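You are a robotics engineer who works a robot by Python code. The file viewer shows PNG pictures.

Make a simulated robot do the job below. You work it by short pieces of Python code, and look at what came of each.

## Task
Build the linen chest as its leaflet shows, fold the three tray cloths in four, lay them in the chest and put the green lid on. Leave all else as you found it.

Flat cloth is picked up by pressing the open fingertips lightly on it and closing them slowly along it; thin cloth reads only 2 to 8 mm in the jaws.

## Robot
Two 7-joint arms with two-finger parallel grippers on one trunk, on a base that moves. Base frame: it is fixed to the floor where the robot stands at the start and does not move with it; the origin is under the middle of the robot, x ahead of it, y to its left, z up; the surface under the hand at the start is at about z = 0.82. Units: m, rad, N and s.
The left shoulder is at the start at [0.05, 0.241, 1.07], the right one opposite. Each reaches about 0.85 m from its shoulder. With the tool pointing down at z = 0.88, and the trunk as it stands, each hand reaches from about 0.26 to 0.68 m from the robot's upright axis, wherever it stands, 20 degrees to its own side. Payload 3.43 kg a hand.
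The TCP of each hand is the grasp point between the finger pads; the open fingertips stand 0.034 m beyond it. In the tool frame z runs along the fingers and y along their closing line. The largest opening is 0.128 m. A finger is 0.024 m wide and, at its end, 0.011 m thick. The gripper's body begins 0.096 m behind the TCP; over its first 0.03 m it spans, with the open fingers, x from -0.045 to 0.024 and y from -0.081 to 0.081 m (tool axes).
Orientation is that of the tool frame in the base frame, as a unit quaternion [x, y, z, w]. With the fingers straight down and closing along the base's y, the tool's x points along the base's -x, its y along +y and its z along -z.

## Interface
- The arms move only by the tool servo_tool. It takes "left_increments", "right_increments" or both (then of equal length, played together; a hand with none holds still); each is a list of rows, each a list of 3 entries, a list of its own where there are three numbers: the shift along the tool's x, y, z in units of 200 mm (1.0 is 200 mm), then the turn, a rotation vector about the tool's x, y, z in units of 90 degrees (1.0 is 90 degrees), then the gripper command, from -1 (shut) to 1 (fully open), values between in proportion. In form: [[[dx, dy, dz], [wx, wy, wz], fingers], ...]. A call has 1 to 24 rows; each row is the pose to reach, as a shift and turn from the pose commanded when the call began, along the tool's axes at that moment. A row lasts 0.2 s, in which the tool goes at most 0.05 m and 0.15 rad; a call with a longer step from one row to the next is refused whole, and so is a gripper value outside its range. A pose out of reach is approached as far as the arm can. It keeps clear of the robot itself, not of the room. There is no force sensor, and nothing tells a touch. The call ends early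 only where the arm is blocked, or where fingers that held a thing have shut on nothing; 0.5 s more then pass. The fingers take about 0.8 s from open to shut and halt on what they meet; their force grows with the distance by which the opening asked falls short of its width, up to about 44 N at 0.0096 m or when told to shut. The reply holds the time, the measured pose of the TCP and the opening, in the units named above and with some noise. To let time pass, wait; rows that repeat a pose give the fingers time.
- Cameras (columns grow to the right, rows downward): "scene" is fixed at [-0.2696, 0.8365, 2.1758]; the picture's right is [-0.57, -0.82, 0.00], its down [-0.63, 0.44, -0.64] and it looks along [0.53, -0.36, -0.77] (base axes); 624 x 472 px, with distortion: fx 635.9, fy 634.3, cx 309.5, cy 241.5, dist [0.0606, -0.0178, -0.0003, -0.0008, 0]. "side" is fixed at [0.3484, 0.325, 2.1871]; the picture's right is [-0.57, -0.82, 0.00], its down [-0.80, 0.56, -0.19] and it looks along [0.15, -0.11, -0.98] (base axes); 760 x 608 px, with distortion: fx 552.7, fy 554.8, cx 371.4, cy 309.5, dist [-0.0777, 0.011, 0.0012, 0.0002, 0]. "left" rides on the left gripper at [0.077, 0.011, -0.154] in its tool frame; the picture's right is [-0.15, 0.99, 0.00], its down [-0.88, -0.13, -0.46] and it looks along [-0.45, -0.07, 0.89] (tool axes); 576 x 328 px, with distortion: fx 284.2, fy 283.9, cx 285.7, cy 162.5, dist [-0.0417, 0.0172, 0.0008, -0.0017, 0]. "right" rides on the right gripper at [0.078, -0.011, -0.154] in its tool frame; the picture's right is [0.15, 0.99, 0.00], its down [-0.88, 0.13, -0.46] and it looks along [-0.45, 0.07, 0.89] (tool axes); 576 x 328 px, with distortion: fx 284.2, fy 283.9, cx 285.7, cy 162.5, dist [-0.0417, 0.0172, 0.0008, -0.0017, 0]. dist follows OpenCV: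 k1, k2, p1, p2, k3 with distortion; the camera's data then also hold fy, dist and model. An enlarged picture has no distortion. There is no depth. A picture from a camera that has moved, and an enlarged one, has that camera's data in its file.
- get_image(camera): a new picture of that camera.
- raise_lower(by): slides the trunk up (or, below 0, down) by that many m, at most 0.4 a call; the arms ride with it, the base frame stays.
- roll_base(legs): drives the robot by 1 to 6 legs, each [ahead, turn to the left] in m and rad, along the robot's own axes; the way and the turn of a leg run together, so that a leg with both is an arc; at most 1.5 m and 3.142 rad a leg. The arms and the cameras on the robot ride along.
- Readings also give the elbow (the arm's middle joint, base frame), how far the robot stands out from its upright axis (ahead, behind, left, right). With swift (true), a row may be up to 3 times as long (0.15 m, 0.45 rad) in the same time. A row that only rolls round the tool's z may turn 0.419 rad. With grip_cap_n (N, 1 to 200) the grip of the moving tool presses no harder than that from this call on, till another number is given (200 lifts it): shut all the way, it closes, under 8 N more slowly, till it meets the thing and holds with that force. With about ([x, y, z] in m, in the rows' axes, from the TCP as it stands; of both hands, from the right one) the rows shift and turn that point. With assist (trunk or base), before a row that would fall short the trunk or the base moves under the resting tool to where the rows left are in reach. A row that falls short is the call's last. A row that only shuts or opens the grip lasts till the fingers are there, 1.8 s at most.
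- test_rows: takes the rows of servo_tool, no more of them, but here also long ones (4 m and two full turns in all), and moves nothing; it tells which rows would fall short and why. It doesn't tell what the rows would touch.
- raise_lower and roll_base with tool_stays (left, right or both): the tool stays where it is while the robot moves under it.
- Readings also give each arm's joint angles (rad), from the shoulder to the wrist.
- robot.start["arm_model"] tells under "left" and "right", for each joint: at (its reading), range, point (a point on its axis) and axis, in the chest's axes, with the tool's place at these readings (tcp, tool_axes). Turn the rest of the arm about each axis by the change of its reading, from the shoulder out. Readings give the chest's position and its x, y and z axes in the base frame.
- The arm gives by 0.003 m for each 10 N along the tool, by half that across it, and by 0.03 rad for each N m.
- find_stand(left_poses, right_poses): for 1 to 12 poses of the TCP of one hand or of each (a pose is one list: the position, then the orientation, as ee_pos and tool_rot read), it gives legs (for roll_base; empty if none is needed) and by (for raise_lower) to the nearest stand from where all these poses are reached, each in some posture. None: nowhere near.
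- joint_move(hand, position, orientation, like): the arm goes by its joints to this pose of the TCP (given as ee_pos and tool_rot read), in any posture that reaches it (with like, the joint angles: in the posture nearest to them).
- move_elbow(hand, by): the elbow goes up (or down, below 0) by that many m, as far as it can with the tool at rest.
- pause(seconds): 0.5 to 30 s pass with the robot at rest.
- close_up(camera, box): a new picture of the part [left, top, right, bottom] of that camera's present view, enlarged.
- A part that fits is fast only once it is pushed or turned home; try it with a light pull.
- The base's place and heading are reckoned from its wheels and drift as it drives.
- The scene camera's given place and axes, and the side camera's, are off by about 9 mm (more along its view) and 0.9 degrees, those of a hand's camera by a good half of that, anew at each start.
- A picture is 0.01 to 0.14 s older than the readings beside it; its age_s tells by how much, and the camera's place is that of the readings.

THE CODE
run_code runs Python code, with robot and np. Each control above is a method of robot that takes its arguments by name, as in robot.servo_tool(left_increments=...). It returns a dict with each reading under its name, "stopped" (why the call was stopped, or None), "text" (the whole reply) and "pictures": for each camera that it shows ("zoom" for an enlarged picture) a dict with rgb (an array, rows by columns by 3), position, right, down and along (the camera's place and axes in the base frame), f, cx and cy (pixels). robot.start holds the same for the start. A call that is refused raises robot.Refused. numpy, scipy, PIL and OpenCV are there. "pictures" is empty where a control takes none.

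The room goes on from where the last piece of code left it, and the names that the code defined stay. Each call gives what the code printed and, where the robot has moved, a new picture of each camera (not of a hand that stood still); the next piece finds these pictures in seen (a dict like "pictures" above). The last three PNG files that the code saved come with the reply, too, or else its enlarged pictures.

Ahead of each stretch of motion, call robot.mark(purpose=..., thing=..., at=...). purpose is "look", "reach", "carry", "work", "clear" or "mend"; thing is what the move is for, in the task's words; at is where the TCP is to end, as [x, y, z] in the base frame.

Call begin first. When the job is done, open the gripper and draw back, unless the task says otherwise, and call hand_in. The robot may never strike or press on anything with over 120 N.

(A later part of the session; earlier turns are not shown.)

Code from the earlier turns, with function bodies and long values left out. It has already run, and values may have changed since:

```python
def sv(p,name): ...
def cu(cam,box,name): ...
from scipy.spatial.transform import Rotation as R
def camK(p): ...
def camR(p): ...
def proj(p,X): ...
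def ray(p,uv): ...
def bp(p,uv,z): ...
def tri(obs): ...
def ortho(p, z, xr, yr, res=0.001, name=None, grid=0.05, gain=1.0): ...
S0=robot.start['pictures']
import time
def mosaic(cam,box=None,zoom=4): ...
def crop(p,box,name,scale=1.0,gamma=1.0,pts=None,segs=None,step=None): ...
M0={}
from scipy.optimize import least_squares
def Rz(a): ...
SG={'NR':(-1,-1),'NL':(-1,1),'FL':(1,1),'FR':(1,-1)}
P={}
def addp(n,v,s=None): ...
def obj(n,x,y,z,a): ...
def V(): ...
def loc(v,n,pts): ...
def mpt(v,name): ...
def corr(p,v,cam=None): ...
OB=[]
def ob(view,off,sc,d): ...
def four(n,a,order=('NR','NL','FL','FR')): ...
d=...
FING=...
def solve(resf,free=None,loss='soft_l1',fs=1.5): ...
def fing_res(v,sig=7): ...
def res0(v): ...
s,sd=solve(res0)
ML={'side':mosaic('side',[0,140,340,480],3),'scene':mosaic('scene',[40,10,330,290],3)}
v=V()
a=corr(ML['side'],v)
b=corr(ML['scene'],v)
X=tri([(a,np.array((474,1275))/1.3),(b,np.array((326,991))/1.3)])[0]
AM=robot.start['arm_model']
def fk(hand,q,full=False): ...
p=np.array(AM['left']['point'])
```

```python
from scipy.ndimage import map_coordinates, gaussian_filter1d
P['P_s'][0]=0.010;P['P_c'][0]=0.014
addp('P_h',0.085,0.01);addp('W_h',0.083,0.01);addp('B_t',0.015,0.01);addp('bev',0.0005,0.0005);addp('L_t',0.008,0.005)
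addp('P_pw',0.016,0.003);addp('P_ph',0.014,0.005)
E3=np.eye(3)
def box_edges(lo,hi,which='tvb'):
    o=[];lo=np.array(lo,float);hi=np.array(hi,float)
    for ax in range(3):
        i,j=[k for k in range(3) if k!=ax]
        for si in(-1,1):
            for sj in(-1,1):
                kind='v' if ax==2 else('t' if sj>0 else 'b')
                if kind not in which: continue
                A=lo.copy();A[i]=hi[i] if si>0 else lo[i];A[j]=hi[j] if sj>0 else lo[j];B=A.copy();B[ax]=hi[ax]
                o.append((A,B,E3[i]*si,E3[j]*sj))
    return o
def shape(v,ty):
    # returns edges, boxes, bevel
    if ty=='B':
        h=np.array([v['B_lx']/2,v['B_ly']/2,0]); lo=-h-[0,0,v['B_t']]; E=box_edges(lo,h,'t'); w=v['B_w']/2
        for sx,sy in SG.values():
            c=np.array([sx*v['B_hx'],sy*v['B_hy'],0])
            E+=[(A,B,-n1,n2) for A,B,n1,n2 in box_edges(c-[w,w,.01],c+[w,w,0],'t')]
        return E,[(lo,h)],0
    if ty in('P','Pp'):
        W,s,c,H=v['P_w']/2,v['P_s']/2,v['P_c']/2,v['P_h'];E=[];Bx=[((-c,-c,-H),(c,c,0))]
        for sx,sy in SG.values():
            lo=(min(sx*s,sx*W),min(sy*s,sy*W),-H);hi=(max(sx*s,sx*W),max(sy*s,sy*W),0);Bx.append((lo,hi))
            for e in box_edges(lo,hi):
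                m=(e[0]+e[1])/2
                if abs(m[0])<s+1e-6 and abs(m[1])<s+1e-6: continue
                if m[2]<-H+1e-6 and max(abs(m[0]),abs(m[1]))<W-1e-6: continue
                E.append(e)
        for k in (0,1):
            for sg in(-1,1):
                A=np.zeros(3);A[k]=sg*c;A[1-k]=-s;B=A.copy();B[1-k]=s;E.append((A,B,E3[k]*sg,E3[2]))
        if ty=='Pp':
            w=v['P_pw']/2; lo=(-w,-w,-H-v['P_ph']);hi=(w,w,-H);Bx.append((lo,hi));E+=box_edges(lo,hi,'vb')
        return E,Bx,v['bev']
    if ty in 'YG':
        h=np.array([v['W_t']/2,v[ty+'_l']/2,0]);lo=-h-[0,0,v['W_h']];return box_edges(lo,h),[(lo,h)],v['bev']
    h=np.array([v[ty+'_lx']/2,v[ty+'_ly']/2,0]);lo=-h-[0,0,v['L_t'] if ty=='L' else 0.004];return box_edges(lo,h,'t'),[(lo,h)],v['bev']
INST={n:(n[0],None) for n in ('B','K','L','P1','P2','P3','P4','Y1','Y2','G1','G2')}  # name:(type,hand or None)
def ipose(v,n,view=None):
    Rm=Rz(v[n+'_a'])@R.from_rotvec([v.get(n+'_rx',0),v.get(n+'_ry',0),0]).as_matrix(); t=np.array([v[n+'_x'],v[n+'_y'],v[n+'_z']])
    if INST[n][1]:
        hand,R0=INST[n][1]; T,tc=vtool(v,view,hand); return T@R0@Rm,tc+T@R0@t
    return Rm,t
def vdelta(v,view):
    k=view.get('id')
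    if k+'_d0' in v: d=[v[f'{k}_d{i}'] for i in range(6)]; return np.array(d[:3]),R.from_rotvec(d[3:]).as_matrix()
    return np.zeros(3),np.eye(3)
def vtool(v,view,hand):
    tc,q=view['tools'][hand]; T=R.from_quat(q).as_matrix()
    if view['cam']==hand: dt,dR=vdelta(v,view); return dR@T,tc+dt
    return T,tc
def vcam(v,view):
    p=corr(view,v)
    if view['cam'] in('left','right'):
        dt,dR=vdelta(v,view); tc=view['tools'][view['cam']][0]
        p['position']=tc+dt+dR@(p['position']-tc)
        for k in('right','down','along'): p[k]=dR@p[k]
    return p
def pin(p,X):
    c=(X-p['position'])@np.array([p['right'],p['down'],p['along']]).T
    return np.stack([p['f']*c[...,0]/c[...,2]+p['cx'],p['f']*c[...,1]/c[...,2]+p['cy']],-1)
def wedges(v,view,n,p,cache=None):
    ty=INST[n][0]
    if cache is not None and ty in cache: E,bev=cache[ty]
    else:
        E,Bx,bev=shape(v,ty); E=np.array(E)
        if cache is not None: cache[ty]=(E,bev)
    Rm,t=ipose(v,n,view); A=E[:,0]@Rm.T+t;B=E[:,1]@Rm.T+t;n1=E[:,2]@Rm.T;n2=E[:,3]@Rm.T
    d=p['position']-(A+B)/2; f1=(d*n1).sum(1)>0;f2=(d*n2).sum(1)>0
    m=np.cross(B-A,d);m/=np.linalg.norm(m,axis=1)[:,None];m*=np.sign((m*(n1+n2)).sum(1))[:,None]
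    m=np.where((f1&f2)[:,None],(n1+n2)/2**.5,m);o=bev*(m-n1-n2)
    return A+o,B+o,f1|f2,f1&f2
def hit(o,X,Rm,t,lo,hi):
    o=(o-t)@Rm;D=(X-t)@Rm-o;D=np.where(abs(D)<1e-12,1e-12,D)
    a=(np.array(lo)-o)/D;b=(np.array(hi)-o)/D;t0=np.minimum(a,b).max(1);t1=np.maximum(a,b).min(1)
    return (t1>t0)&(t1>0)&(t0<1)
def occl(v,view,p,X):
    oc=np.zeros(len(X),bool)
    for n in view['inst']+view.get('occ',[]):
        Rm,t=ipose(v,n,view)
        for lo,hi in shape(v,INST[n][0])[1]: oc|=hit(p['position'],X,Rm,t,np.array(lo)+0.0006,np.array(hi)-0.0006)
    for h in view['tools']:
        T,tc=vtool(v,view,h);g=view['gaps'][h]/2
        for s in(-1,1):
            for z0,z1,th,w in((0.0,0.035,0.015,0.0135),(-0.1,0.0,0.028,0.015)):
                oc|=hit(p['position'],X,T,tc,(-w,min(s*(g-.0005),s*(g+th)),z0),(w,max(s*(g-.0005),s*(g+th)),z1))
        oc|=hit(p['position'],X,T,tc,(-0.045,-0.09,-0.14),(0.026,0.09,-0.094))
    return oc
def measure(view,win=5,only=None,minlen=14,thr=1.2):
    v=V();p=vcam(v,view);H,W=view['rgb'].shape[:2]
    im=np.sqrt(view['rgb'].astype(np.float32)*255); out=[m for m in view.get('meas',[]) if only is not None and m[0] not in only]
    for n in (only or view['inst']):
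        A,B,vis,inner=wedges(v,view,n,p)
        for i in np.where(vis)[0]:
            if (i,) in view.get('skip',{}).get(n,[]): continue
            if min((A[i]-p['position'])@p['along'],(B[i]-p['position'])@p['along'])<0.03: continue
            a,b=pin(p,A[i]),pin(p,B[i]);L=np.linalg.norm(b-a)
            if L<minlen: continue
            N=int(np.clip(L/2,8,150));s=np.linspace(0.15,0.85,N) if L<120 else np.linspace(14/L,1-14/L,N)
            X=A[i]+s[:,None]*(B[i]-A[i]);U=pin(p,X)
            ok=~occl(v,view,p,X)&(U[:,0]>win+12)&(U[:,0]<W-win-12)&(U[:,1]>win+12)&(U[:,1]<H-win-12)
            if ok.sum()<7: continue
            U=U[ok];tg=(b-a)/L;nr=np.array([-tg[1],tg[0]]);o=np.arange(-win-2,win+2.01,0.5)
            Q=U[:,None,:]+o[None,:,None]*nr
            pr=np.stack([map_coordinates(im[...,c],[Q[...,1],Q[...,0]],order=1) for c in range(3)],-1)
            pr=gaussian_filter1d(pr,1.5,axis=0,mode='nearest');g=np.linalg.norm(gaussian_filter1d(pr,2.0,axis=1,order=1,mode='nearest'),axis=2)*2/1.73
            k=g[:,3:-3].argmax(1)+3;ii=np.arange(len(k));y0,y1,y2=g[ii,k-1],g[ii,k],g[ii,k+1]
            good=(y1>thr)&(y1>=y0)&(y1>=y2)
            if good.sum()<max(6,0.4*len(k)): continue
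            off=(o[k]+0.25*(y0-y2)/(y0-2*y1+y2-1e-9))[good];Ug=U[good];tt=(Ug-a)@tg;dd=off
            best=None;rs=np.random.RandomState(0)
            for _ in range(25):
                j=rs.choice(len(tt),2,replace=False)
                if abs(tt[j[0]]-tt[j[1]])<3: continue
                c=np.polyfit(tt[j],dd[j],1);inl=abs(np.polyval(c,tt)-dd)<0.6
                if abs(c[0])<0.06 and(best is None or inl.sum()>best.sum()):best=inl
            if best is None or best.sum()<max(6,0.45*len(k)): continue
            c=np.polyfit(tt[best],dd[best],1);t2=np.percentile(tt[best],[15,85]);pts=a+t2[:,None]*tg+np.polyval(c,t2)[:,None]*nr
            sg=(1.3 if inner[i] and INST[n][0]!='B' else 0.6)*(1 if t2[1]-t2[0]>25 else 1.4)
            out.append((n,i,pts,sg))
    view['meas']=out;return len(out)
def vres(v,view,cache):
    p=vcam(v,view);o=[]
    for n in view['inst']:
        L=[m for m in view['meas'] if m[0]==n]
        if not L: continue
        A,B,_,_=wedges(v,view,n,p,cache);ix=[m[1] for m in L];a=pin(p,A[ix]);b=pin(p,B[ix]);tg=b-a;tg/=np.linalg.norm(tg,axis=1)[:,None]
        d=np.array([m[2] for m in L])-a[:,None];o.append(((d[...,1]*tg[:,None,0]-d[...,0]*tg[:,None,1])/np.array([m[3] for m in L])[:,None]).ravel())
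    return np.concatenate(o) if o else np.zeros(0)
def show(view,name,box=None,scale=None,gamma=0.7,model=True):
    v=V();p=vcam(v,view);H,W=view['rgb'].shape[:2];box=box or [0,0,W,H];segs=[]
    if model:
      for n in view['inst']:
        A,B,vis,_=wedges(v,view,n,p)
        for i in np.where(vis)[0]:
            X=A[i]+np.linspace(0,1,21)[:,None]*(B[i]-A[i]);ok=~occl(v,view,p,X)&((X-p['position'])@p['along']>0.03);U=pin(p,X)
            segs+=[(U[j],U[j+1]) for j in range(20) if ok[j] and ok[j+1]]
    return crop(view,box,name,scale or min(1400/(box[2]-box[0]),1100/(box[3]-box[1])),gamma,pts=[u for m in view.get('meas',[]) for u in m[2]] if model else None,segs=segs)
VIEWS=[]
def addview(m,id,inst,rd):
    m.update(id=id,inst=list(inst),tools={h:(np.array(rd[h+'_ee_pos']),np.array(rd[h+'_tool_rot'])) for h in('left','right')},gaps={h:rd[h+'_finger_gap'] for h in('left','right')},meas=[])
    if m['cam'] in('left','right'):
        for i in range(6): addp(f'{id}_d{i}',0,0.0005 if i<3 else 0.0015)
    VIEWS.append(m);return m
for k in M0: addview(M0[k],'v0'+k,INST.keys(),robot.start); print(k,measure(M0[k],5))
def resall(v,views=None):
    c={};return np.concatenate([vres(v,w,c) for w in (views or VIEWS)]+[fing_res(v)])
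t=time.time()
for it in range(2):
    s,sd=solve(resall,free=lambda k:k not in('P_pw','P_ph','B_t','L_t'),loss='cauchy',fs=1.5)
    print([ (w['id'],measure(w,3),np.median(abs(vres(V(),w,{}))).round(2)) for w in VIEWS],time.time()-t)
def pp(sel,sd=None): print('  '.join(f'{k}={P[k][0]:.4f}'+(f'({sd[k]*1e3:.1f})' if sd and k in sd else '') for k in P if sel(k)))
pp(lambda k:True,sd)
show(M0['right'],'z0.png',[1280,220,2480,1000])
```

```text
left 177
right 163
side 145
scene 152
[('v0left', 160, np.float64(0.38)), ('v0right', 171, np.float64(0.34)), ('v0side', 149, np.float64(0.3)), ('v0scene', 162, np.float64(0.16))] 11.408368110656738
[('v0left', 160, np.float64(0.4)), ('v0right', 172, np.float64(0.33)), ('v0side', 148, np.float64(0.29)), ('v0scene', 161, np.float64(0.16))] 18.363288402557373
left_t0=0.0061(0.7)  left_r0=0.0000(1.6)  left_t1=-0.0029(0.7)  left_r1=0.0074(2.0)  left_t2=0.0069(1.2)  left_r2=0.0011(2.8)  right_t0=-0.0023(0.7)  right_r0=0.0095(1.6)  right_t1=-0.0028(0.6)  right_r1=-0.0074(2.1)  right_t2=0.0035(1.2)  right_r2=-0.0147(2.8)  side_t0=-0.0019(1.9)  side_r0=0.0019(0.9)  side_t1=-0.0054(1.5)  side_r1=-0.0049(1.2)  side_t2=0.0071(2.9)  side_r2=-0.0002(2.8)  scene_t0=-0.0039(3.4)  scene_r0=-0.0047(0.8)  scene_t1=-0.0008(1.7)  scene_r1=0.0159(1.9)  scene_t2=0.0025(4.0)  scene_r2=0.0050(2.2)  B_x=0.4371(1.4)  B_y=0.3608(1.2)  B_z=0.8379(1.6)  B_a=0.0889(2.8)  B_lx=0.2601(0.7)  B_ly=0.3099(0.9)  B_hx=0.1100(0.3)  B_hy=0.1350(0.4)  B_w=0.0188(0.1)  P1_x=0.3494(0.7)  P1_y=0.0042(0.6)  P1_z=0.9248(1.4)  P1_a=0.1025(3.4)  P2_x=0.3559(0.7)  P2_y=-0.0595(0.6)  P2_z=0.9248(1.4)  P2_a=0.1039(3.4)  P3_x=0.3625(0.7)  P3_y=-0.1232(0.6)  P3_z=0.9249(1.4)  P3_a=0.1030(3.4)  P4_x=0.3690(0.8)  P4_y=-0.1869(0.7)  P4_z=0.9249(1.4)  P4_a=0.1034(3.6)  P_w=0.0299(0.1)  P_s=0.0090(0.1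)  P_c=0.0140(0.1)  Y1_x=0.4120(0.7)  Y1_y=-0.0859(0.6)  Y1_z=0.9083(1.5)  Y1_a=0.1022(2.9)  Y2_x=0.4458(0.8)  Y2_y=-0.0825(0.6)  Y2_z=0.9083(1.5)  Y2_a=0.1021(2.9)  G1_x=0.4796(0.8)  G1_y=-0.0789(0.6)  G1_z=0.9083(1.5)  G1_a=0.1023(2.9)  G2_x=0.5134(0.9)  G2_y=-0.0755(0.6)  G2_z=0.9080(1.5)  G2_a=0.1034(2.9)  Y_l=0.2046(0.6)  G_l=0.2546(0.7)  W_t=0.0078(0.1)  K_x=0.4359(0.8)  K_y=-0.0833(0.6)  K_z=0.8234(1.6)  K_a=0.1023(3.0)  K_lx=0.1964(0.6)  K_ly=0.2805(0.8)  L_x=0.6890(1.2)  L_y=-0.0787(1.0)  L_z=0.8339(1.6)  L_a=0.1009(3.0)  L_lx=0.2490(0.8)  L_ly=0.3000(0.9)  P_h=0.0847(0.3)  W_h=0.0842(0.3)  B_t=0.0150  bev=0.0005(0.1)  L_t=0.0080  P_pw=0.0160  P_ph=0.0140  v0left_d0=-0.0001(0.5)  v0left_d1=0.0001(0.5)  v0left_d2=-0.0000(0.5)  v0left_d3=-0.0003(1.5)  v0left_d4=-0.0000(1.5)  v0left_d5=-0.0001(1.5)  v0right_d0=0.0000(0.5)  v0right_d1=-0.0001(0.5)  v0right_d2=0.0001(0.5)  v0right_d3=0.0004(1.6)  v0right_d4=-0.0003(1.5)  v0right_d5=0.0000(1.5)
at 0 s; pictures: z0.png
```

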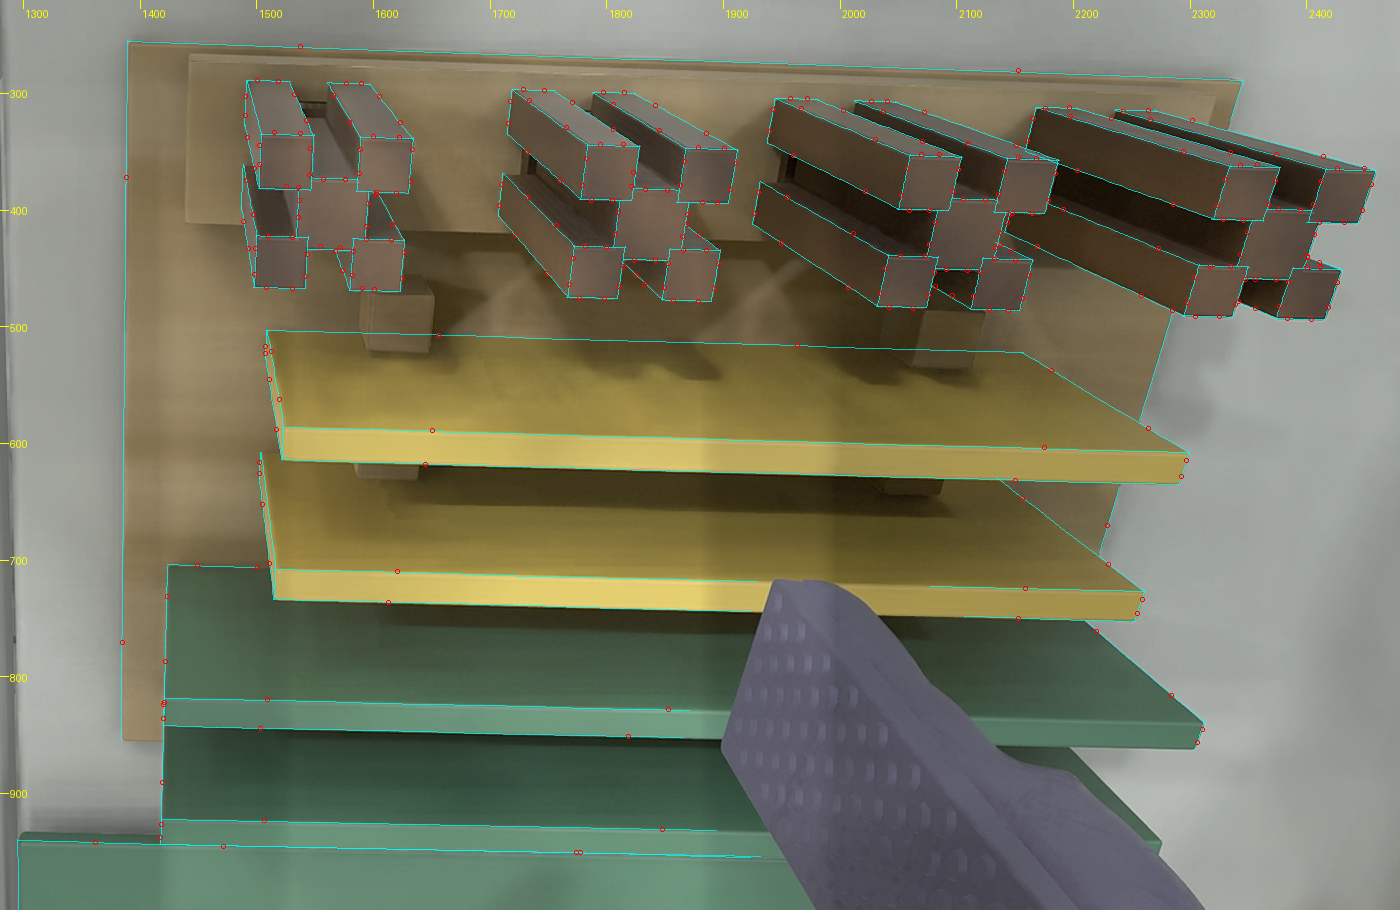

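```python
from scipy.spatial.transform import Slerp
R0=np.diag([-1.,1,-1])
def ori(yaw,pitch=0,roll=0):
    # pitch>0: fingertips lean away from the camera side (camera goes low); roll about the hand's heading
    return Rz(yaw)@R.from_rotvec([roll,0,0]).as_matrix()@R.from_rotvec([0,-pitch,0]).as_matrix()@R0
RD=dict(robot.start)
def meas(h,rd=None):
    rd=rd or RD; return np.array(rd[h+'_ee_pos'],float),R.from_quat(rd[h+'_tool_rot']).as_matrix()
CMD={h:list(meas(h))+[0.128] for h in('left','right')}
def g2c(g): return float(np.clip(g/0.064-1,-1,1))
def torow(h,p,Rm,g):
    p0,T,_=CMD[h]; return [(T.T@(p-p0)/0.2).tolist(),(R.from_matrix(T.T@Rm).as_rotvec()/(np.pi/2)).tolist(),g2c(g)]
def plan(h,wps,v=0.04,w=0.12,blend=0.03,n=None,start=None,ease=2.0):
    # wps: (pos,rot|None,gap|None[,speed factor]); corners are rounded
    s0=start or CMD[h]; Ps=[np.array(s0[0])];Rs=[s0[1]];Gs=[s0[2]];F=[]
    for q in wps:
        Ps.append(np.array(q[0],float) if q[0] is not None else Ps[-1]);Rs.append(q[1] if len(q)>1 and q[1] is not None else Rs[-1]);Gs.append(q[2] if len(q)>2 and q[2] is not None else Gs[-1]);F.append(q[3] if len(q)>3 else 1.)
    Ps=np.array(Ps);m=len(wps);d=np.linalg.norm(np.diff(Ps,axis=0),axis=1)
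    a=np.array([R.from_matrix(Rs[i].T@Rs[i+1]).magnitude() for i in range(m)])
    T=np.maximum(np.maximum(d/v,a/w)/F,1e-3);ts=np.r_[0,np.cumsum(T)];sl=Slerp(ts,R.from_matrix(Rs))
    lin=lambda t:np.array([np.interp(t,ts,Ps[:,k]) for k in range(3)])
    def pos(t):
        for i in range(1,m):
            if d[i-1]<1e-6 or d[i]<1e-6: continue
            t0=ts[i]-T[i-1]*min(.5,blend/d[i-1]);t1=ts[i]+T[i]*min(.5,blend/d[i])
            if t0<t<t1:
                s=.5*(t-t0)/(ts[i]-t0) if t<ts[i] else .5+.5*(t-ts[i])/(t1-ts[i]); return (1-s)**2*lin(t0)+2*s*(1-s)*Ps[i]+s*s*lin(t1)
        return lin(t)
    N=n or max(1,int(np.ceil(ts[-1]+min(ease,ts[-1]*1.0)*0.75)))
    k=np.arange(N)+.5;sp=np.minimum(1,np.minimum(k,N-k)/ease+0.15);tt=np.cumsum(sp)/sp.sum()*ts[-1];tt=np.minimum(tt,ts[-1])
    return [(pos(t),sl(t).as_matrix(),float(np.interp(t,ts,Gs))) for t in tt]
def rep(hs=('left','right')):
    for h in hs:
        p,T=meas(h);print(f"{h} t={RD['t']:.1f} pos",p,'err mm',((p-CMD[h][0])*1e3).round(1),'mrad',(R.from_matrix(T@CMD[h][1].T).as_rotvec()*1e3).round(1),'gap',RD[h+'_finger_gap'],'q',np.round(RD[h+'_joint angles'],2),'elb',RD[h+'_elbow'],'chest z',RD['chest position'][2])
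def play(L,quiet=False,**kw):
    global RD
    N=max(len(x) for x in L.values());L={h:list(x)+[x[-1]]*(N-len(x)) for h,x in L.items()}
    nc=-(-N//24);sz=-(-N//nc)
    for i in range(0,N,sz):
        r=robot.servo_tool(**{h+'_increments':[torow(h,*q) for q in x[i:i+sz]] for h,x in L.items()},**kw);RD={**RD,**r}
        for h,x in L.items(): CMD[h]=list(x[i:i+sz][-1])
        if r['stopped']:
            print('STOPPED',r['stopped'],r['text'][:600]);rep(L.keys())
            for h in L: CMD[h][:2]=meas(h)
            return False
    if not quiet: rep(L.keys())
    return True
def go(h,wps,kw={},quiet=False,**k): return play({h:plan(h,wps,**k)},quiet=quiet,**kw)
def go2(l,r,kw={},**k):
    n=max(len(plan('left',l,**k)),len(plan('right',r,**k)));k['n']=n
    return play({'left':plan('left',l,**k),'right':plan('right',r,**k)},**kw)
def test(h,poses):
    r=robot.test_rows(**{h+'_increments':[torow(h,np.array(p,float),T,0.05) for p,T in poses]});return r['text']
v=V();D=np.radians;TA=0.1025
def tw(u,vv,z): return Rz(TA)@[u,vv,z]
def wt(p): return Rz(-TA)@np.array(p)
def hole(v,c): return loc(v,'B',[SG[c][0]*v['B_hx'],SG[c][1]*v['B_hy'],0])[0]
Tp=ori(TA,D(25))
def pgrasp(v,n,T): return np.array([v[n+'_x'],v[n+'_y'],v[n+'_z']-0.024])-0.016*T[:,2]
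for n,c in zip(('P1','P2','P3','P4'),('FL','FR','NL','NR')):
    g=pgrasp(v,n,Tp);hh=hole(v,c)+[0,0,0.085-0.024]-0.016*Tp[:,2]
    print(n,c,test('left',[(g+[0,0,.08],Tp),(g,Tp),(g+[0,0,.08],Tp),(hh+[0,0,.08],Tp),(hh,Tp)]))
Tw=ori(TA+D(90),D(-40))
for n,c,Tt in (('G2',(.11,0),Tw),('G1',(-.11,0),Tw),('Y2',(0,.135),Rz(D(90))@Tw),('Y1',(0,-.135),Rz(D(90))@Tw)):
    g=np.array([v[n+'_x'],v[n+'_y'],0.895]);hh=loc(v,'B',[*c,0.071])[0]
    print(n,test('left',[(g+[0,0,.12],Tw),(g,Tw),(g+[0,0,.12],Tw),(hh+[0,0,.1],Tt),(hh,Tt)]))
print(test('right',[((0.40,-0.38,1.10),ori(D(75),D(30)))]))
```

```text
P1 FL every row is in reach
P2 FR every row is in reach
P3 NL every row is in reach
P4 NR left hand would fall short: row 1, 2, 3, 5 (row 1: the arm would meet the robot's body; short by 0.045 m and 0.07 rad; the last pose is in reach with the trunk moved by -0.1 m; with assist the robot looks for a place from which the rows are in reach)
G2 every row is in reach
G1 every row is in reach
Y2 left hand would fall short: row 4, 5 (row 4: joint 6, 7 at its end (1 is at the shoulder); short by 0.261 m and 2.164 rad; another posture of the arm reaches the last pose; with assist the robot looks for a place from which the rows are in reach)
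Y1 left hand would fall short: row 4, 5 (row 4: joint 6, 7 at its end (1 is at the shoulder); short by 0.126 m and 1.902 rad; another posture of the arm reaches the last pose; with assist the robot looks for a place from which the rows are in reach)
right hand would fall short: row 1 (row 1: joint 6, 7 at its end (1 is at the shoulder); short by 0.076 m and 0.611 rad; another posture of the arm reaches the last pose; with assist the robot looks for a place from which the rows are in reach)
at 0 s; pictures: scene, side
```

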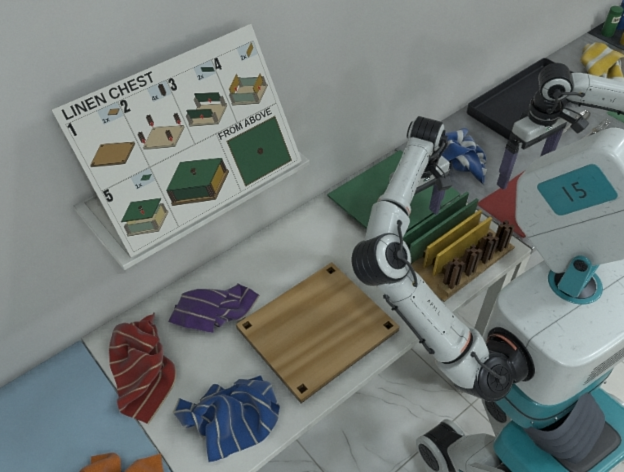

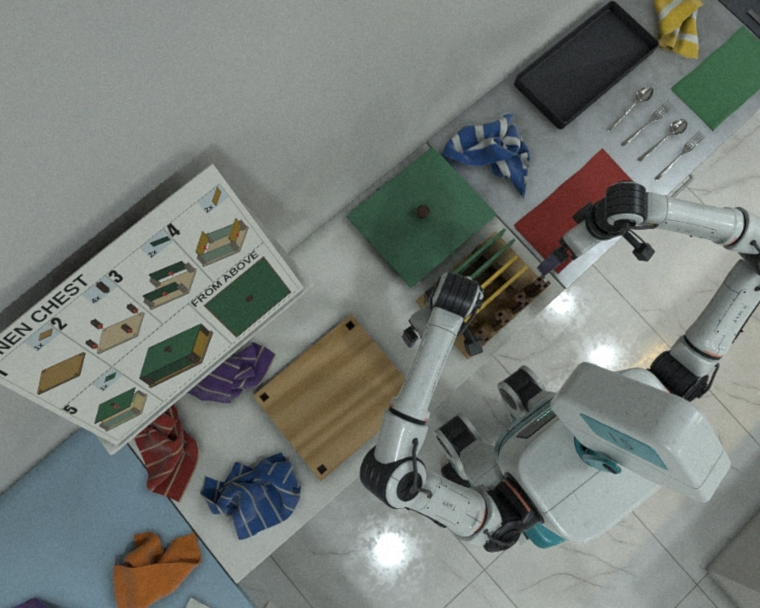

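```python
for pit in (20,15,10,5):
    T=ori(TA,D(pit));n,c='P4','NR'
    g=pgrasp(v,n,T);hh=hole(v,c)+[0,0,0.085-0.024]-0.016*T[:,2]
    print(pit,test('left',[(g+[0,0,.08],T),(g,T),(g+[0,0,.05],T),(hh+[0,0,.05],T),(hh,T)]))
for y in (30,45,55):
    print(y,test('right',[((0.38,-0.40,1.10),ori(D(y),D(30)))]))
```

```text
20 left hand would fall short: row 1, 2, 3, 5 (row 1: the arm would meet the robot's body; short by 0.044 m and 0.052 rad; the last pose is in reach with the trunk moved by -0.05 m; with assist the robot looks for a place from which the rows are in reach)
15 left hand would fall short: row 1, 2, 3, 4 (row 1: the arm would meet the other arm; short by 0.096 m and 0.087 rad; another posture of the arm reaches the last pose; with assist the robot looks for a place from which the rows are in reach)
10 left hand would fall short: row 1, 2, 3, 4 (row 1: the arm would meet the other arm; short by 0.104 m and 0.07 rad; another posture of the arm reaches the last pose; with assist the robot looks for a place from which the rows are in reach)
5 left hand would fall short: row 1, 2, 3, 4 (row 1: the arm would meet the other arm; short by 0.104 m and 0.035 rad; another posture of the arm reaches the last pose; with assist the robot looks for a place from which the rows are in reach)
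30 right hand would fall short: row 1 (row 1: joint 7 at its end (1 is at the shoulder); short by 0.018 m and 0.07 rad; another posture of the arm reaches the last pose; with assist the robot looks for a place from which the rows are in reach)
45 right hand would fall short: row 1 (row 1: joint 7 at its end (1 is at the shoulder); short by 0.051 m and 0.262 rad; another posture of the arm reaches the last pose; with assist the robot looks for a place from which the rows are in reach)
55 right hand would fall short: row 1 (row 1: joint 7 at its end (1 is at the shoulder); short by 0.069 m and 0.401 rad; another posture of the arm reaches the last pose; with assist the robot looks for a place from which the rows are in reach)
at 0 s; pictures: scene, side
```

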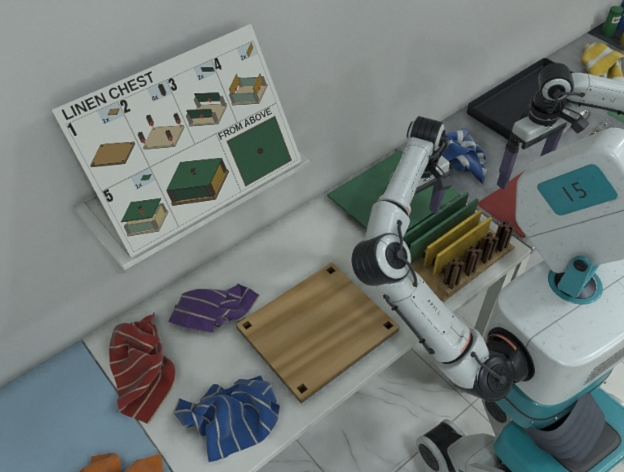

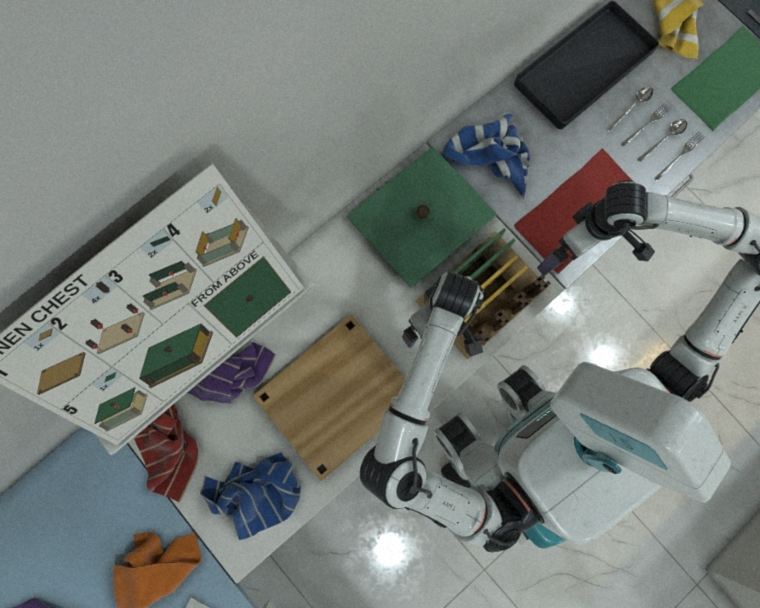

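```python
def pretest(L):
    r=robot.test_rows(**{h+'_increments':[torow(h,*q) for q in (x if len(x)<=24 else [x[int(i)] for i in np.linspace(0,len(x)-1,24)])] for h,x in L.items()})
    ok='every row is in reach' in r['text'] and 'short' not in r['text']
    if not ok: print('PRETEST',r['text'])
    return ok
def tgo(h,wps,kw={},quiet=False,**k):
    L={h:plan(h,wps,**k)}
    if not pretest(L): raise RuntimeError('not in reach')
    return play(L,quiet=quiet,**kw)
v=V();g=pgrasp(v,'P1',Tp)
l=[(g+[0.01,0.015,0.11],Tp,0.06),(g+[0,0,0.055],Tp,0.046)];r_=[((0.38,-0.42,1.115),None,None)]
n=9
L={'left':plan('left',l,n=n),'right':plan('right',r_,n=n)}
print(pretest(L))
robot.mark(purpose='reach',thing='first post',at=g.tolist())
play(L)
```

```text
True
left t=2.3 pos [0.3427 0.0035 0.9709] err mm [ 0.  -0.   0.6] mrad [0.8 2.3 4.3] gap 0.0461 q [ 2.54  0.12 -1.9   2.11 -1.19  1.15 -1.24] elb [0.231, 0.26, 1.321] chest z 1.0694
right t=2.3 pos [ 0.3795 -0.4201  1.1148] err mm [-0.5 -0.1 -0.2] mrad [ 2. -0.  0.] gap 0.128 q [ 2.73  1.07 -2.21  1.52 -1.09  2.01 -2.75] elb [0.125, -0.506, 1.214] chest z 1.0694
at 2 s; pictures: scene, right, left, side
```

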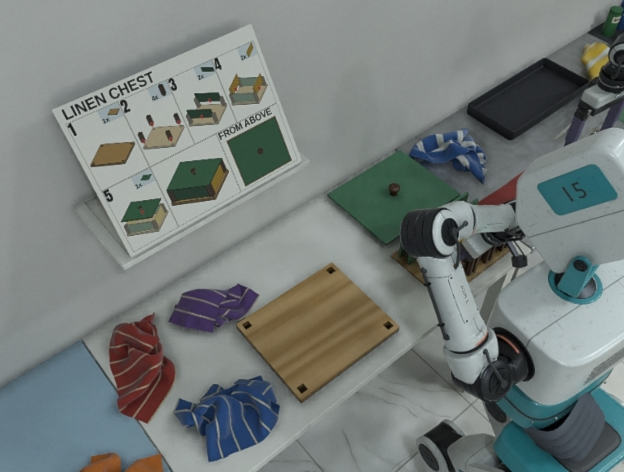

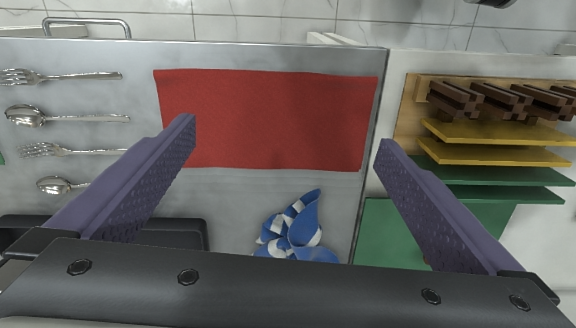

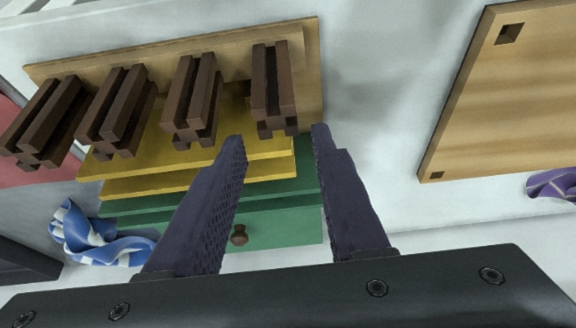

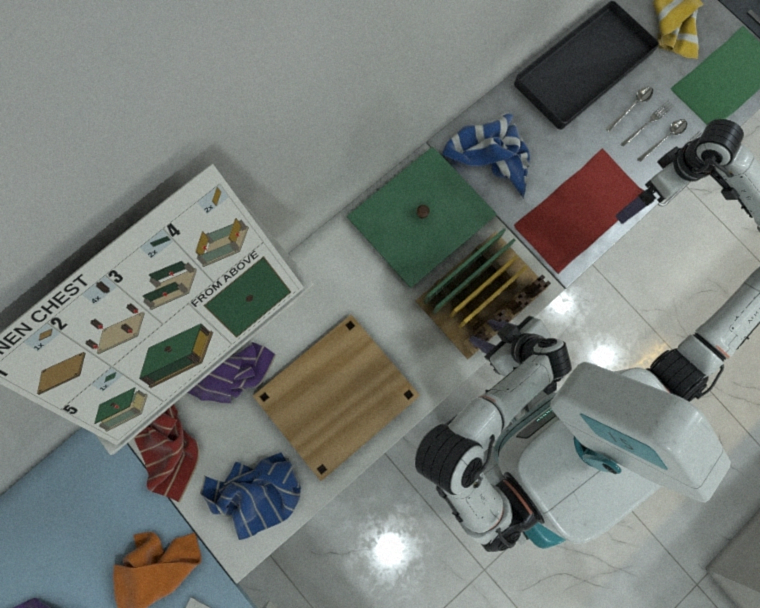

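```python
def mount(p,rd,h):
    tc,T=meas(h,rd); return T.T@(p['position']-tc), camR(p)@T
for h in('left','right'):
    print(h,mount(S0[h],robot.start,h),mount(seen[h],RD,h),sep='\n')
MOUNT={}
for h in('left','right'):
    a=[mount(S0[h],robot.start,h),mount(seen[h],RD,h)]
    MOUNT[h]=(np.mean([x[0] for x in a],0),R.from_matrix([x[1] for x in a]).mean().as_matrix())
def toolfromcam(p,h):
    T=camR(p).T@MOUNT[h][1]; return p['position']-T@MOUNT[h][0],R.from_matrix(T).as_quat()
for h in('left','right'):
    M0[h]['tools'][h]=toolfromcam(M0[h],h); M0[h]['tcp'],M0[h]['q']=M0[h]['tools'][h]
NV=[0]
def shot(cam,inst,box=None,zoom=5,X=None,pad=15,occ=[]):
    if X is not None:
        p=robot.get_image(camera=cam)['pictures'][cam];p['cam']=cam;U=proj(corr(p,V()),X);box=[U[:,0].min()-pad,U[:,1].min()-pad,U[:,0].max()+pad,U[:,1].max()+pad]
    m=mosaic(cam,box,zoom);NV[0]+=1;w=addview(m,f'v{NV[0]}{cam}',inst,RD);w['occ']=list(occ)
    if cam in('left','right'): w['tools'][cam]=toolfromcam(m,cam)
    return w
ALL=list(INST.keys())
w1=shot('left',ALL,[0,0,576,250]);w2=shot('right',['P1','P2','P3','P4','Y1','Y2','G1','G2','K'],[380,50,576,220]);w3=shot('side',ALL,[240,130,570,490])
print(w1['tools']['left'],RD['left_ee_pos'],RD['left_tool_rot'])
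print([measure(w,10) for w in(w1,w2,w3)])
show(w1,'z0.png')
```

```text
left
(array([ 0.0777,  0.0119, -0.1528]), array([[-0.1458,  0.9893,  0.0005],
       [-0.881 , -0.1296, -0.4551],
       [-0.4502, -0.0668,  0.8904]]))
(array([ 0.0783,  0.0118, -0.1529]), array([[-0.1456,  0.9893, -0.0004],
       [-0.8806, -0.1298, -0.4558],
       [-0.451 , -0.0661,  0.8901]]))
right
(array([ 0.0776, -0.0126, -0.1533]), array([[ 0.147 ,  0.9891,  0.0009],
       [-0.8808,  0.1313, -0.455 ],
       [-0.4502,  0.0661,  0.8905]]))
(array([ 0.0776, -0.0128, -0.1533]), array([[ 0.1478,  0.989 ,  0.0009],
       [-0.8806,  0.132 , -0.455 ],
       [-0.4502,  0.0664,  0.8905]]))
(array([0.3425, 0.0035, 0.9709]), array([-0.0521,  0.9751,  0.0122,  0.2152])) [0.3427, 0.0035, 0.9709] [-0.052, 0.975, 0.012, 0.215]
[163, 111, 132]
at 2 s; pictures: z0.png
```

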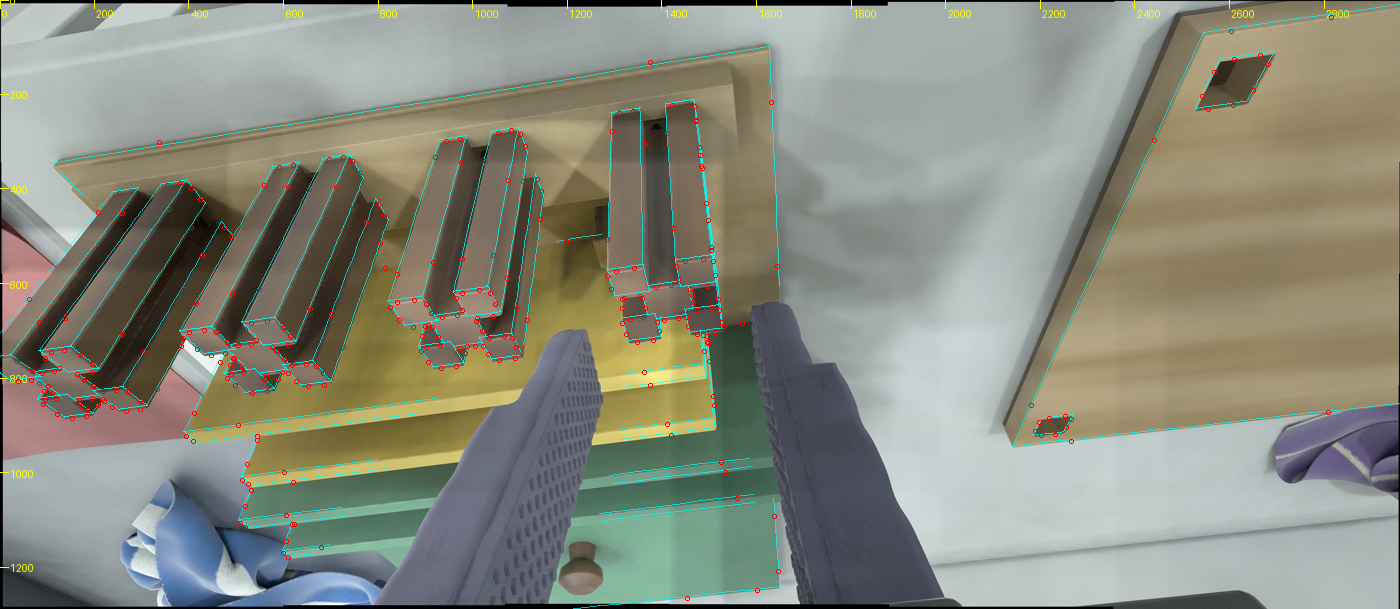

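```python
SHK={'B':['B_lx','B_ly','B_hx','B_hy','B_w'],'P':['P_w','P_s','P_c','P_h','bev'],'Pp':['P_w','P_s','P_c','P_h','bev','P_pw','P_ph'],'Y':['Y_l','W_t','W_h','bev'],'G':['G_l','W_t','W_h','bev'],'K':['K_lx','K_ly','bev'],'L':['L_lx','L_ly','bev']}
FIX=set()
def vkeys(w):
    ks=[f"{w['cam']}_{a}{i}" for a in 'tr' for i in range(3)]+[f"{w['id']}_d{i}" for i in range(6)]
    for n in set(m[0] for m in w['meas']): ks+=[n+s for s in('_x','_y','_z','_a','_rx','_ry')]+SHK[INST[n][0]]
    return [k for k in dict.fromkeys(ks) if k in P]
EXTRA=[(lambda v:fing_res(v),[f"{c}_{a}{i}" for c in('left','right') for a in 'tr' for i in range(3)])]
def ba(views=None,free=None,it=5,c=1.5,extra=None):
    views=views or VIEWS;shk=set(sum(SHK.values(),[]))
    blocks=[((lambda v,ch,w=w:vres(v,w,ch)),vkeys(w),True) for w in views if w['meas']]+[((lambda v,ch,f=f:np.atleast_1d(f(v))),ks,False) for f,ks in (EXTRA if extra is None else extra)]
    keys=[k for k in dict.fromkeys(sum([b[1] for b in blocks],[])) if k not in FIX and(free is None or free(k))];ix={k:i for i,k in enumerate(keys)}
    for itn in range(it):
        v=V();H=np.diag([1/(P[k][1] or 0.3)**2 for k in keys]);g=np.array([(v[k]-P[k][2])/(P[k][1] or 0.3)**2 for k in keys])
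        for f,ks,rob in blocks:
            ks=[k for k in ks if k in ix]
            if not ks: continue
            ch={};r=f(v,ch);J=[]
            for k in ks:
                v[k]+=1e-6;J.append((f(v,{} if k in shk else ch)-r)/1e-6);v[k]-=1e-6
            J=np.array(J).T;cc=c*max(1,4-itn*1.5);wt_=1/(1+(r/cc)**2) if rob else np.ones(len(r));i=[ix[k] for k in ks]
            H[np.ix_(i,i)]+=J.T@(J*wt_[:,None]);g[i]+=J.T@(r*wt_)
        dx=-np.linalg.solve(H,g)
        for k,d in zip(keys,dx):P[k][0]+=d
    global COV,CIX
    COV=np.linalg.inv(H);CIX=ix
    return dict(zip(keys,np.sqrt(np.diag(COV))))
def stat(ws): print([(w['id'],len(w['meas']),float(np.median(abs(vres(V(),w,{}))).round(2)) if w['meas'] else None) for w in ws])
t=time.time();sd=ba();[measure(w,3) for w in(w1,w2,w3)];sd=ba();stat(VIEWS);print(time.time()-t)
pp(lambda k:True,sd)
for i in range(4):
    r=robot.get_image(camera='left');p=r['pictures']['left'];print(p['position'],p['along'],p['right'],[k for k in r if k not in('text','pictures')])
```

```text
[('v0left', 160, 0.41), ('v0right', 172, 0.36), ('v0side', 148, 0.28), ('v0scene', 161, 0.16), ('v1left', 166, 0.64), ('v2right', 124, 0.36), ('v3side', 145, 0.29)]
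9.031697988510132
left_t0=0.0058(0.5)  left_r0=0.0003(1.1)  left_t1=-0.0028(0.5)  left_r1=0.0069(1.4)  left_t2=0.0060(0.8)  left_r2=0.0009(1.5)  right_t0=-0.0022(0.5)  right_r0=0.0100(1.1)  right_t1=-0.0027(0.5)  right_r1=-0.0079(1.3)  right_t2=0.0028(0.9)  right_r2=-0.0150(1.7)  side_t0=-0.0006(1.3)  side_r0=0.0014(0.6)  side_t1=-0.0048(1.1)  side_r1=-0.0042(0.8)  side_t2=0.0065(1.9)  side_r2=-0.0005(1.5)  scene_t0=-0.0031(2.1)  scene_r0=-0.0053(0.6)  scene_t1=-0.0007(1.3)  scene_r1=0.0161(1.2)  scene_t2=0.0022(2.5)  scene_r2=0.0047(1.2)  B_x=0.4369(0.9)  B_y=0.3605(0.9)  B_z=0.8391(0.8)  B_a=0.0886(1.6)  B_lx=0.2598(0.4)  B_ly=0.3097(0.5)  B_hx=0.1100(0.2)  B_hy=0.1350(0.2)  B_w=0.0188(0.1)  P1_x=0.3492(0.6)  P1_y=0.0041(0.5)  P1_z=0.9260(0.8)  P1_a=0.1026(2.0)  P2_x=0.3557(0.5)  P2_y=-0.0596(0.4)  P2_z=0.9260(0.8)  P2_a=0.1032(1.9)  P3_x=0.3622(0.5)  P3_y=-0.1232(0.4)  P3_z=0.9260(0.8)  P3_a=0.1021(1.9)  P4_x=0.3687(0.5)  P4_y=-0.1869(0.4)  P4_z=0.9260(0.8)  P4_a=0.1031(2.0)  P_w=0.0298(0.1)  P_s=0.0090(0.0)  P_c=0.0141(0.1)  Y1_x=0.4117(0.5)  Y1_y=-0.0859(0.4)  Y1_z=0.9095(0.8)  Y1_a=0.1020(1.6)  Y2_x=0.4455(0.6)  Y2_y=-0.0824(0.4)  Y2_z=0.9096(0.8)  Y2_a=0.1021(1.6)  G1_x=0.4793(0.6)  G1_y=-0.0790(0.5)  G1_z=0.9095(0.8)  G1_a=0.1022(1.6)  G2_x=0.5131(0.6)  G2_y=-0.0756(0.5)  G2_z=0.9094(0.8)  G2_a=0.1028(1.6)  Y_l=0.2044(0.3)  G_l=0.2544(0.4)  W_t=0.0078(0.0)  K_x=0.4356(0.6)  K_y=-0.0834(0.4)  K_z=0.8249(0.9)  K_a=0.1024(1.7)  K_lx=0.1961(0.3)  K_ly=0.2799(0.4)  L_x=0.6886(0.8)  L_y=-0.0788(0.6)  L_z=0.8356(0.9)  L_a=0.1005(1.8)  L_lx=0.2489(0.5)  L_ly=0.2995(0.5)  P_h=0.0846(0.1)  W_h=0.0840(0.2)  B_t=0.0150  bev=0.0004(0.1)  L_t=0.0080  P_pw=0.0160  P_ph=0.0140  v0left_d0=-0.0001(0.4)  v0left_d1=-0.0000(0.4)  v0left_d2=0.0001(0.4)  v0left_d3=-0.0007(1.1)  v0left_d4=-0.0003(1.1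)  v0left_d5=-0.0003(1.1)  v0right_d0=0.0000(0.3)  v0right_d1=-0.0001(0.3)  v0right_d2=0.0002(0.4)  v0right_d3=-0.0001(1.1)  v0right_d4=-0.0000(1.1)  v0right_d5=0.0001(1.1)  v1left_d0=-0.0001(0.4)  v1left_d1=0.0000(0.3)  v1left_d2=-0.0002(0.4)  v1left_d3=0.0000(1.1)  v1left_d4=0.0004(1.1)  v1left_d5=0.0000(1.1)  v2right_d0=0.0001(0.4)  v2right_d1=0.0001(0.4)  v2right_d2=-0.0000(0.4)  v2right_d3=0.0009(1.1)  v2right_d4=-0.0005(1.1)  v2right_d5=-0.0004(1.1)
[0.2069 0.0007 1.0767] [ 0.7861  0.0185 -0.6179] [0.0258 0.9977 0.0626] ['stopped', 'taken']
[0.2069 0.0007 1.0767] [ 0.7861  0.0185 -0.6179] [0.0258 0.9977 0.0626] ['stopped', 'taken']
[0.2069 0.0007 1.0767] [ 0.7861  0.0185 -0.6179] [0.0258 0.9977 0.0626] ['stopped', 'taken']
[0.2069 0.0007 1.0767] [ 0.7861  0.0185 -0.6179] [0.0258 0.9977 0.0626] ['stopped', 'taken']
at 2 s; pictures: none, as the robot has not moved
```

```python
for k,x in (('B_hx',0.11),('B_hy',0.135),('B_lx',0.26),('B_ly',0.31)): P[k][1]=0.0001;P[k][2]=x
sd=ba(it=3);v=V()
def now(h='left'):
    p=robot.get_image(camera=h)['pictures'][h];tc,q=toolfromcam(p,h);return tc,R.from_quat(q).as_matrix()
def offs(h='left'):
    tc,T=now(h);return tc-CMD[h][0],T@CMD[h][1].T
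dp,dR=offs();print(dp,R.from_matrix(dR).as_rotvec())
g=pgrasp(v,'P1',Tp);print(g)
tgo('left',[(g,Tp,0.044)],v=0.025)
dp,dR=offs();print(dp,R.from_matrix(dR).as_rotvec())
w=shot('left',['P1','P2','P3','Y1','B'],[120,0,400,190]);measure(w,5);sd=ba([w]+VIEWS[:-1],it=3);v=V()
T,tc=vtool(v,w,'left');print('post in tool',T.T@(ipose(v,'P1')[1]-tc),R.from_matrix(T@Tp.T).as_rotvec());show(w,'z0.png')
```

```text
[-0.0002 -0.      0.0006] [0.0012 0.0019 0.0045]
[0.3424 0.0035 0.9164]
left t=3.5 pos [0.3426 0.0034 0.9165] err mm [ 0.2 -0.1  0.1] mrad [-1.2  4.1  3.9] gap 0.0432 q [ 2.48  0.04 -2.    2.17 -1.33  1.03 -1.1 ] elb [0.247, 0.234, 1.31] chest z 1.0699
[-0.0001 -0.0001  0.0001] [0.0006 0.0036 0.0042]
post in tool [-0.0103 -0.0001 -0.0056] [0.0007 0.0034 0.0048]
at 4 s; pictures: scene, left, side, z0.png
```

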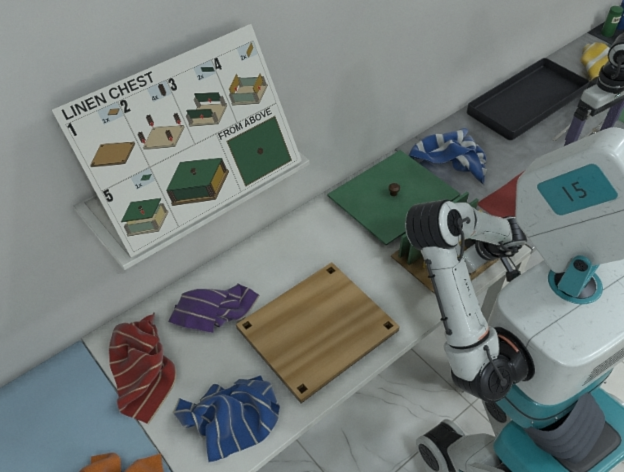

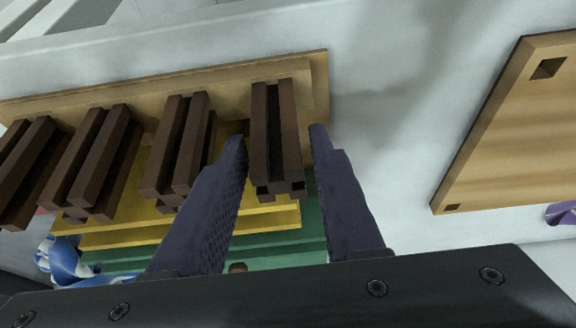

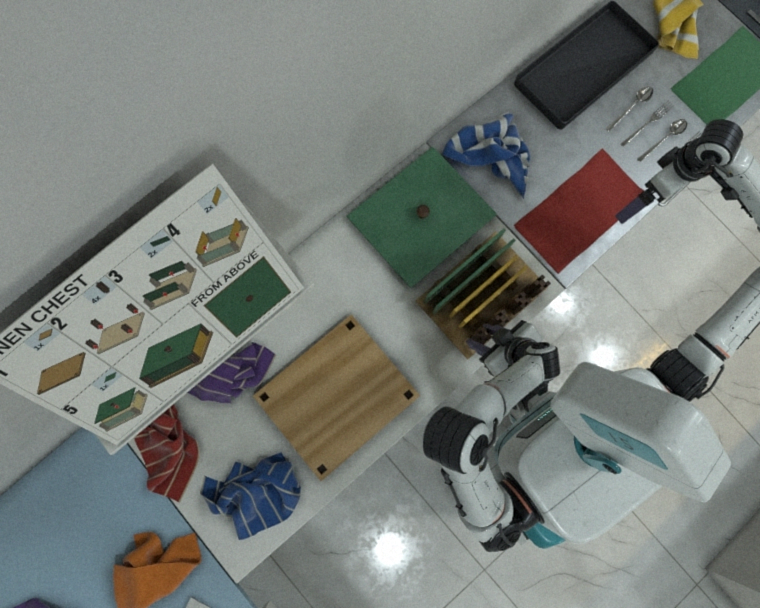

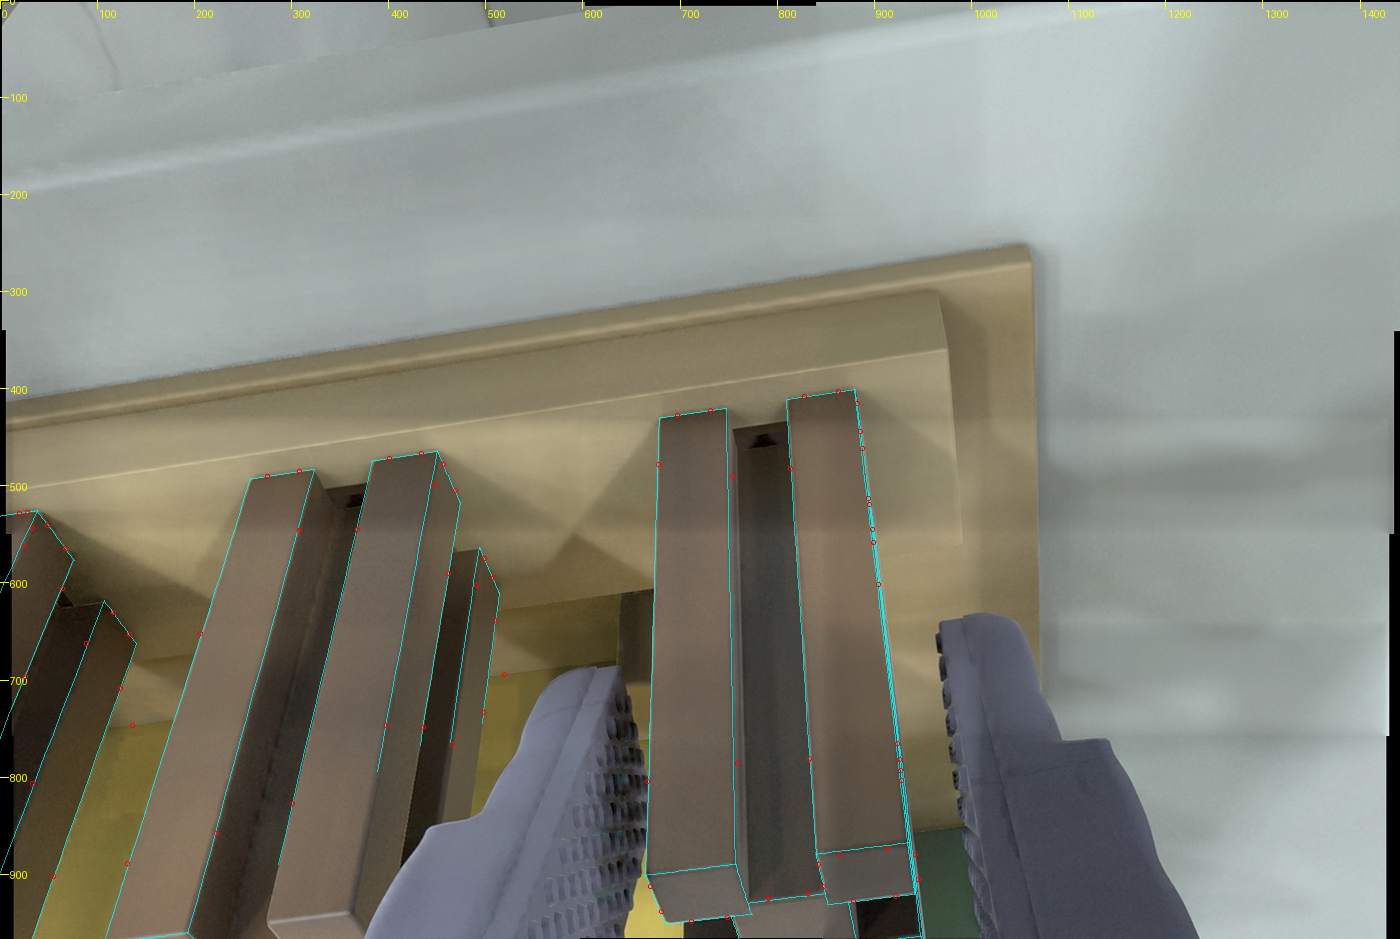

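```python
def grip(h,gap,n=1,**kw): return play({h:[(CMD[h][0],CMD[h][1],gap)]*n},**kw)
grip('left',0.0)
def held(name,ty,src,h='left'):
    # make an in-hand instance from the place the part had
    v=V();tc,T=now(h);Rm,t=ipose(v,src);R0_=T.T@Rm;tl=Rm.T@(t-tc)
    INST[name]=(ty,(h,R0_))
    for k,x in zip(('_x','_y','_z'),tl): addp(name+k,x,0.002)
    for k in('_a','_rx','_ry'): addp(name+k,0,0.02)
def inhand(name):
    v=V();Rm=Rz(v[name+'_a'])@R.from_rotvec([v[name+'_rx'],v[name+'_ry'],0]).as_matrix();R0_=INST[name][1][1]
    return R0_@Rm,R0_@np.array([v[name+'_x'],v[name+'_y'],v[name+'_z']])
def toolfor(name,Rw,tw_):
    Ri,ti=inhand(name);T=Rw@Ri.T;return tw_-T@ti,T
held('H1','Pp','P1');v=V()
hp=hole(v,'FL');p,T=toolfor('H1',Rz(v['B_a']),hp+[0,0,0.085+0.014+0.012])
robot.mark(purpose='carry',thing='first post',at=(p-[0,0,0.026]).tolist())
tgo('left',[(CMD['left'][0]+[0,0,0.05],None,None,0.6),(p+[-0.02,-0.04,0.025],T),(p,T,None,0.6)],blend=0.025)
w=shot('left',['H1','B'],[150,0,450,230]);print(measure(w,8));show(w,'z0.png')
```

```text
left t=4.5 pos [0.3426 0.0035 0.9165] err mm [0.2 0.  0.1] mrad [1.6 4.3 0.4] gap 0.0292 q [ 2.48  0.04 -2.    2.17 -1.33  1.03 -1.1 ] elb [0.247, 0.235, 1.31] chest z 1.0699
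left t=8.4 pos [0.5281 0.5045 0.9396] err mm [ 0.4  0.1 -1. ] mrad [ 0.1 -3.   5.5] gap 0.0292 q [ 2.23  1.31 -2.11  1.55 -1.55  1.25 -2.83] elb [0.133, 0.536, 1.121] chest z 1.0696
33
at 8 s; pictures: scene, left, side, z0.png
```

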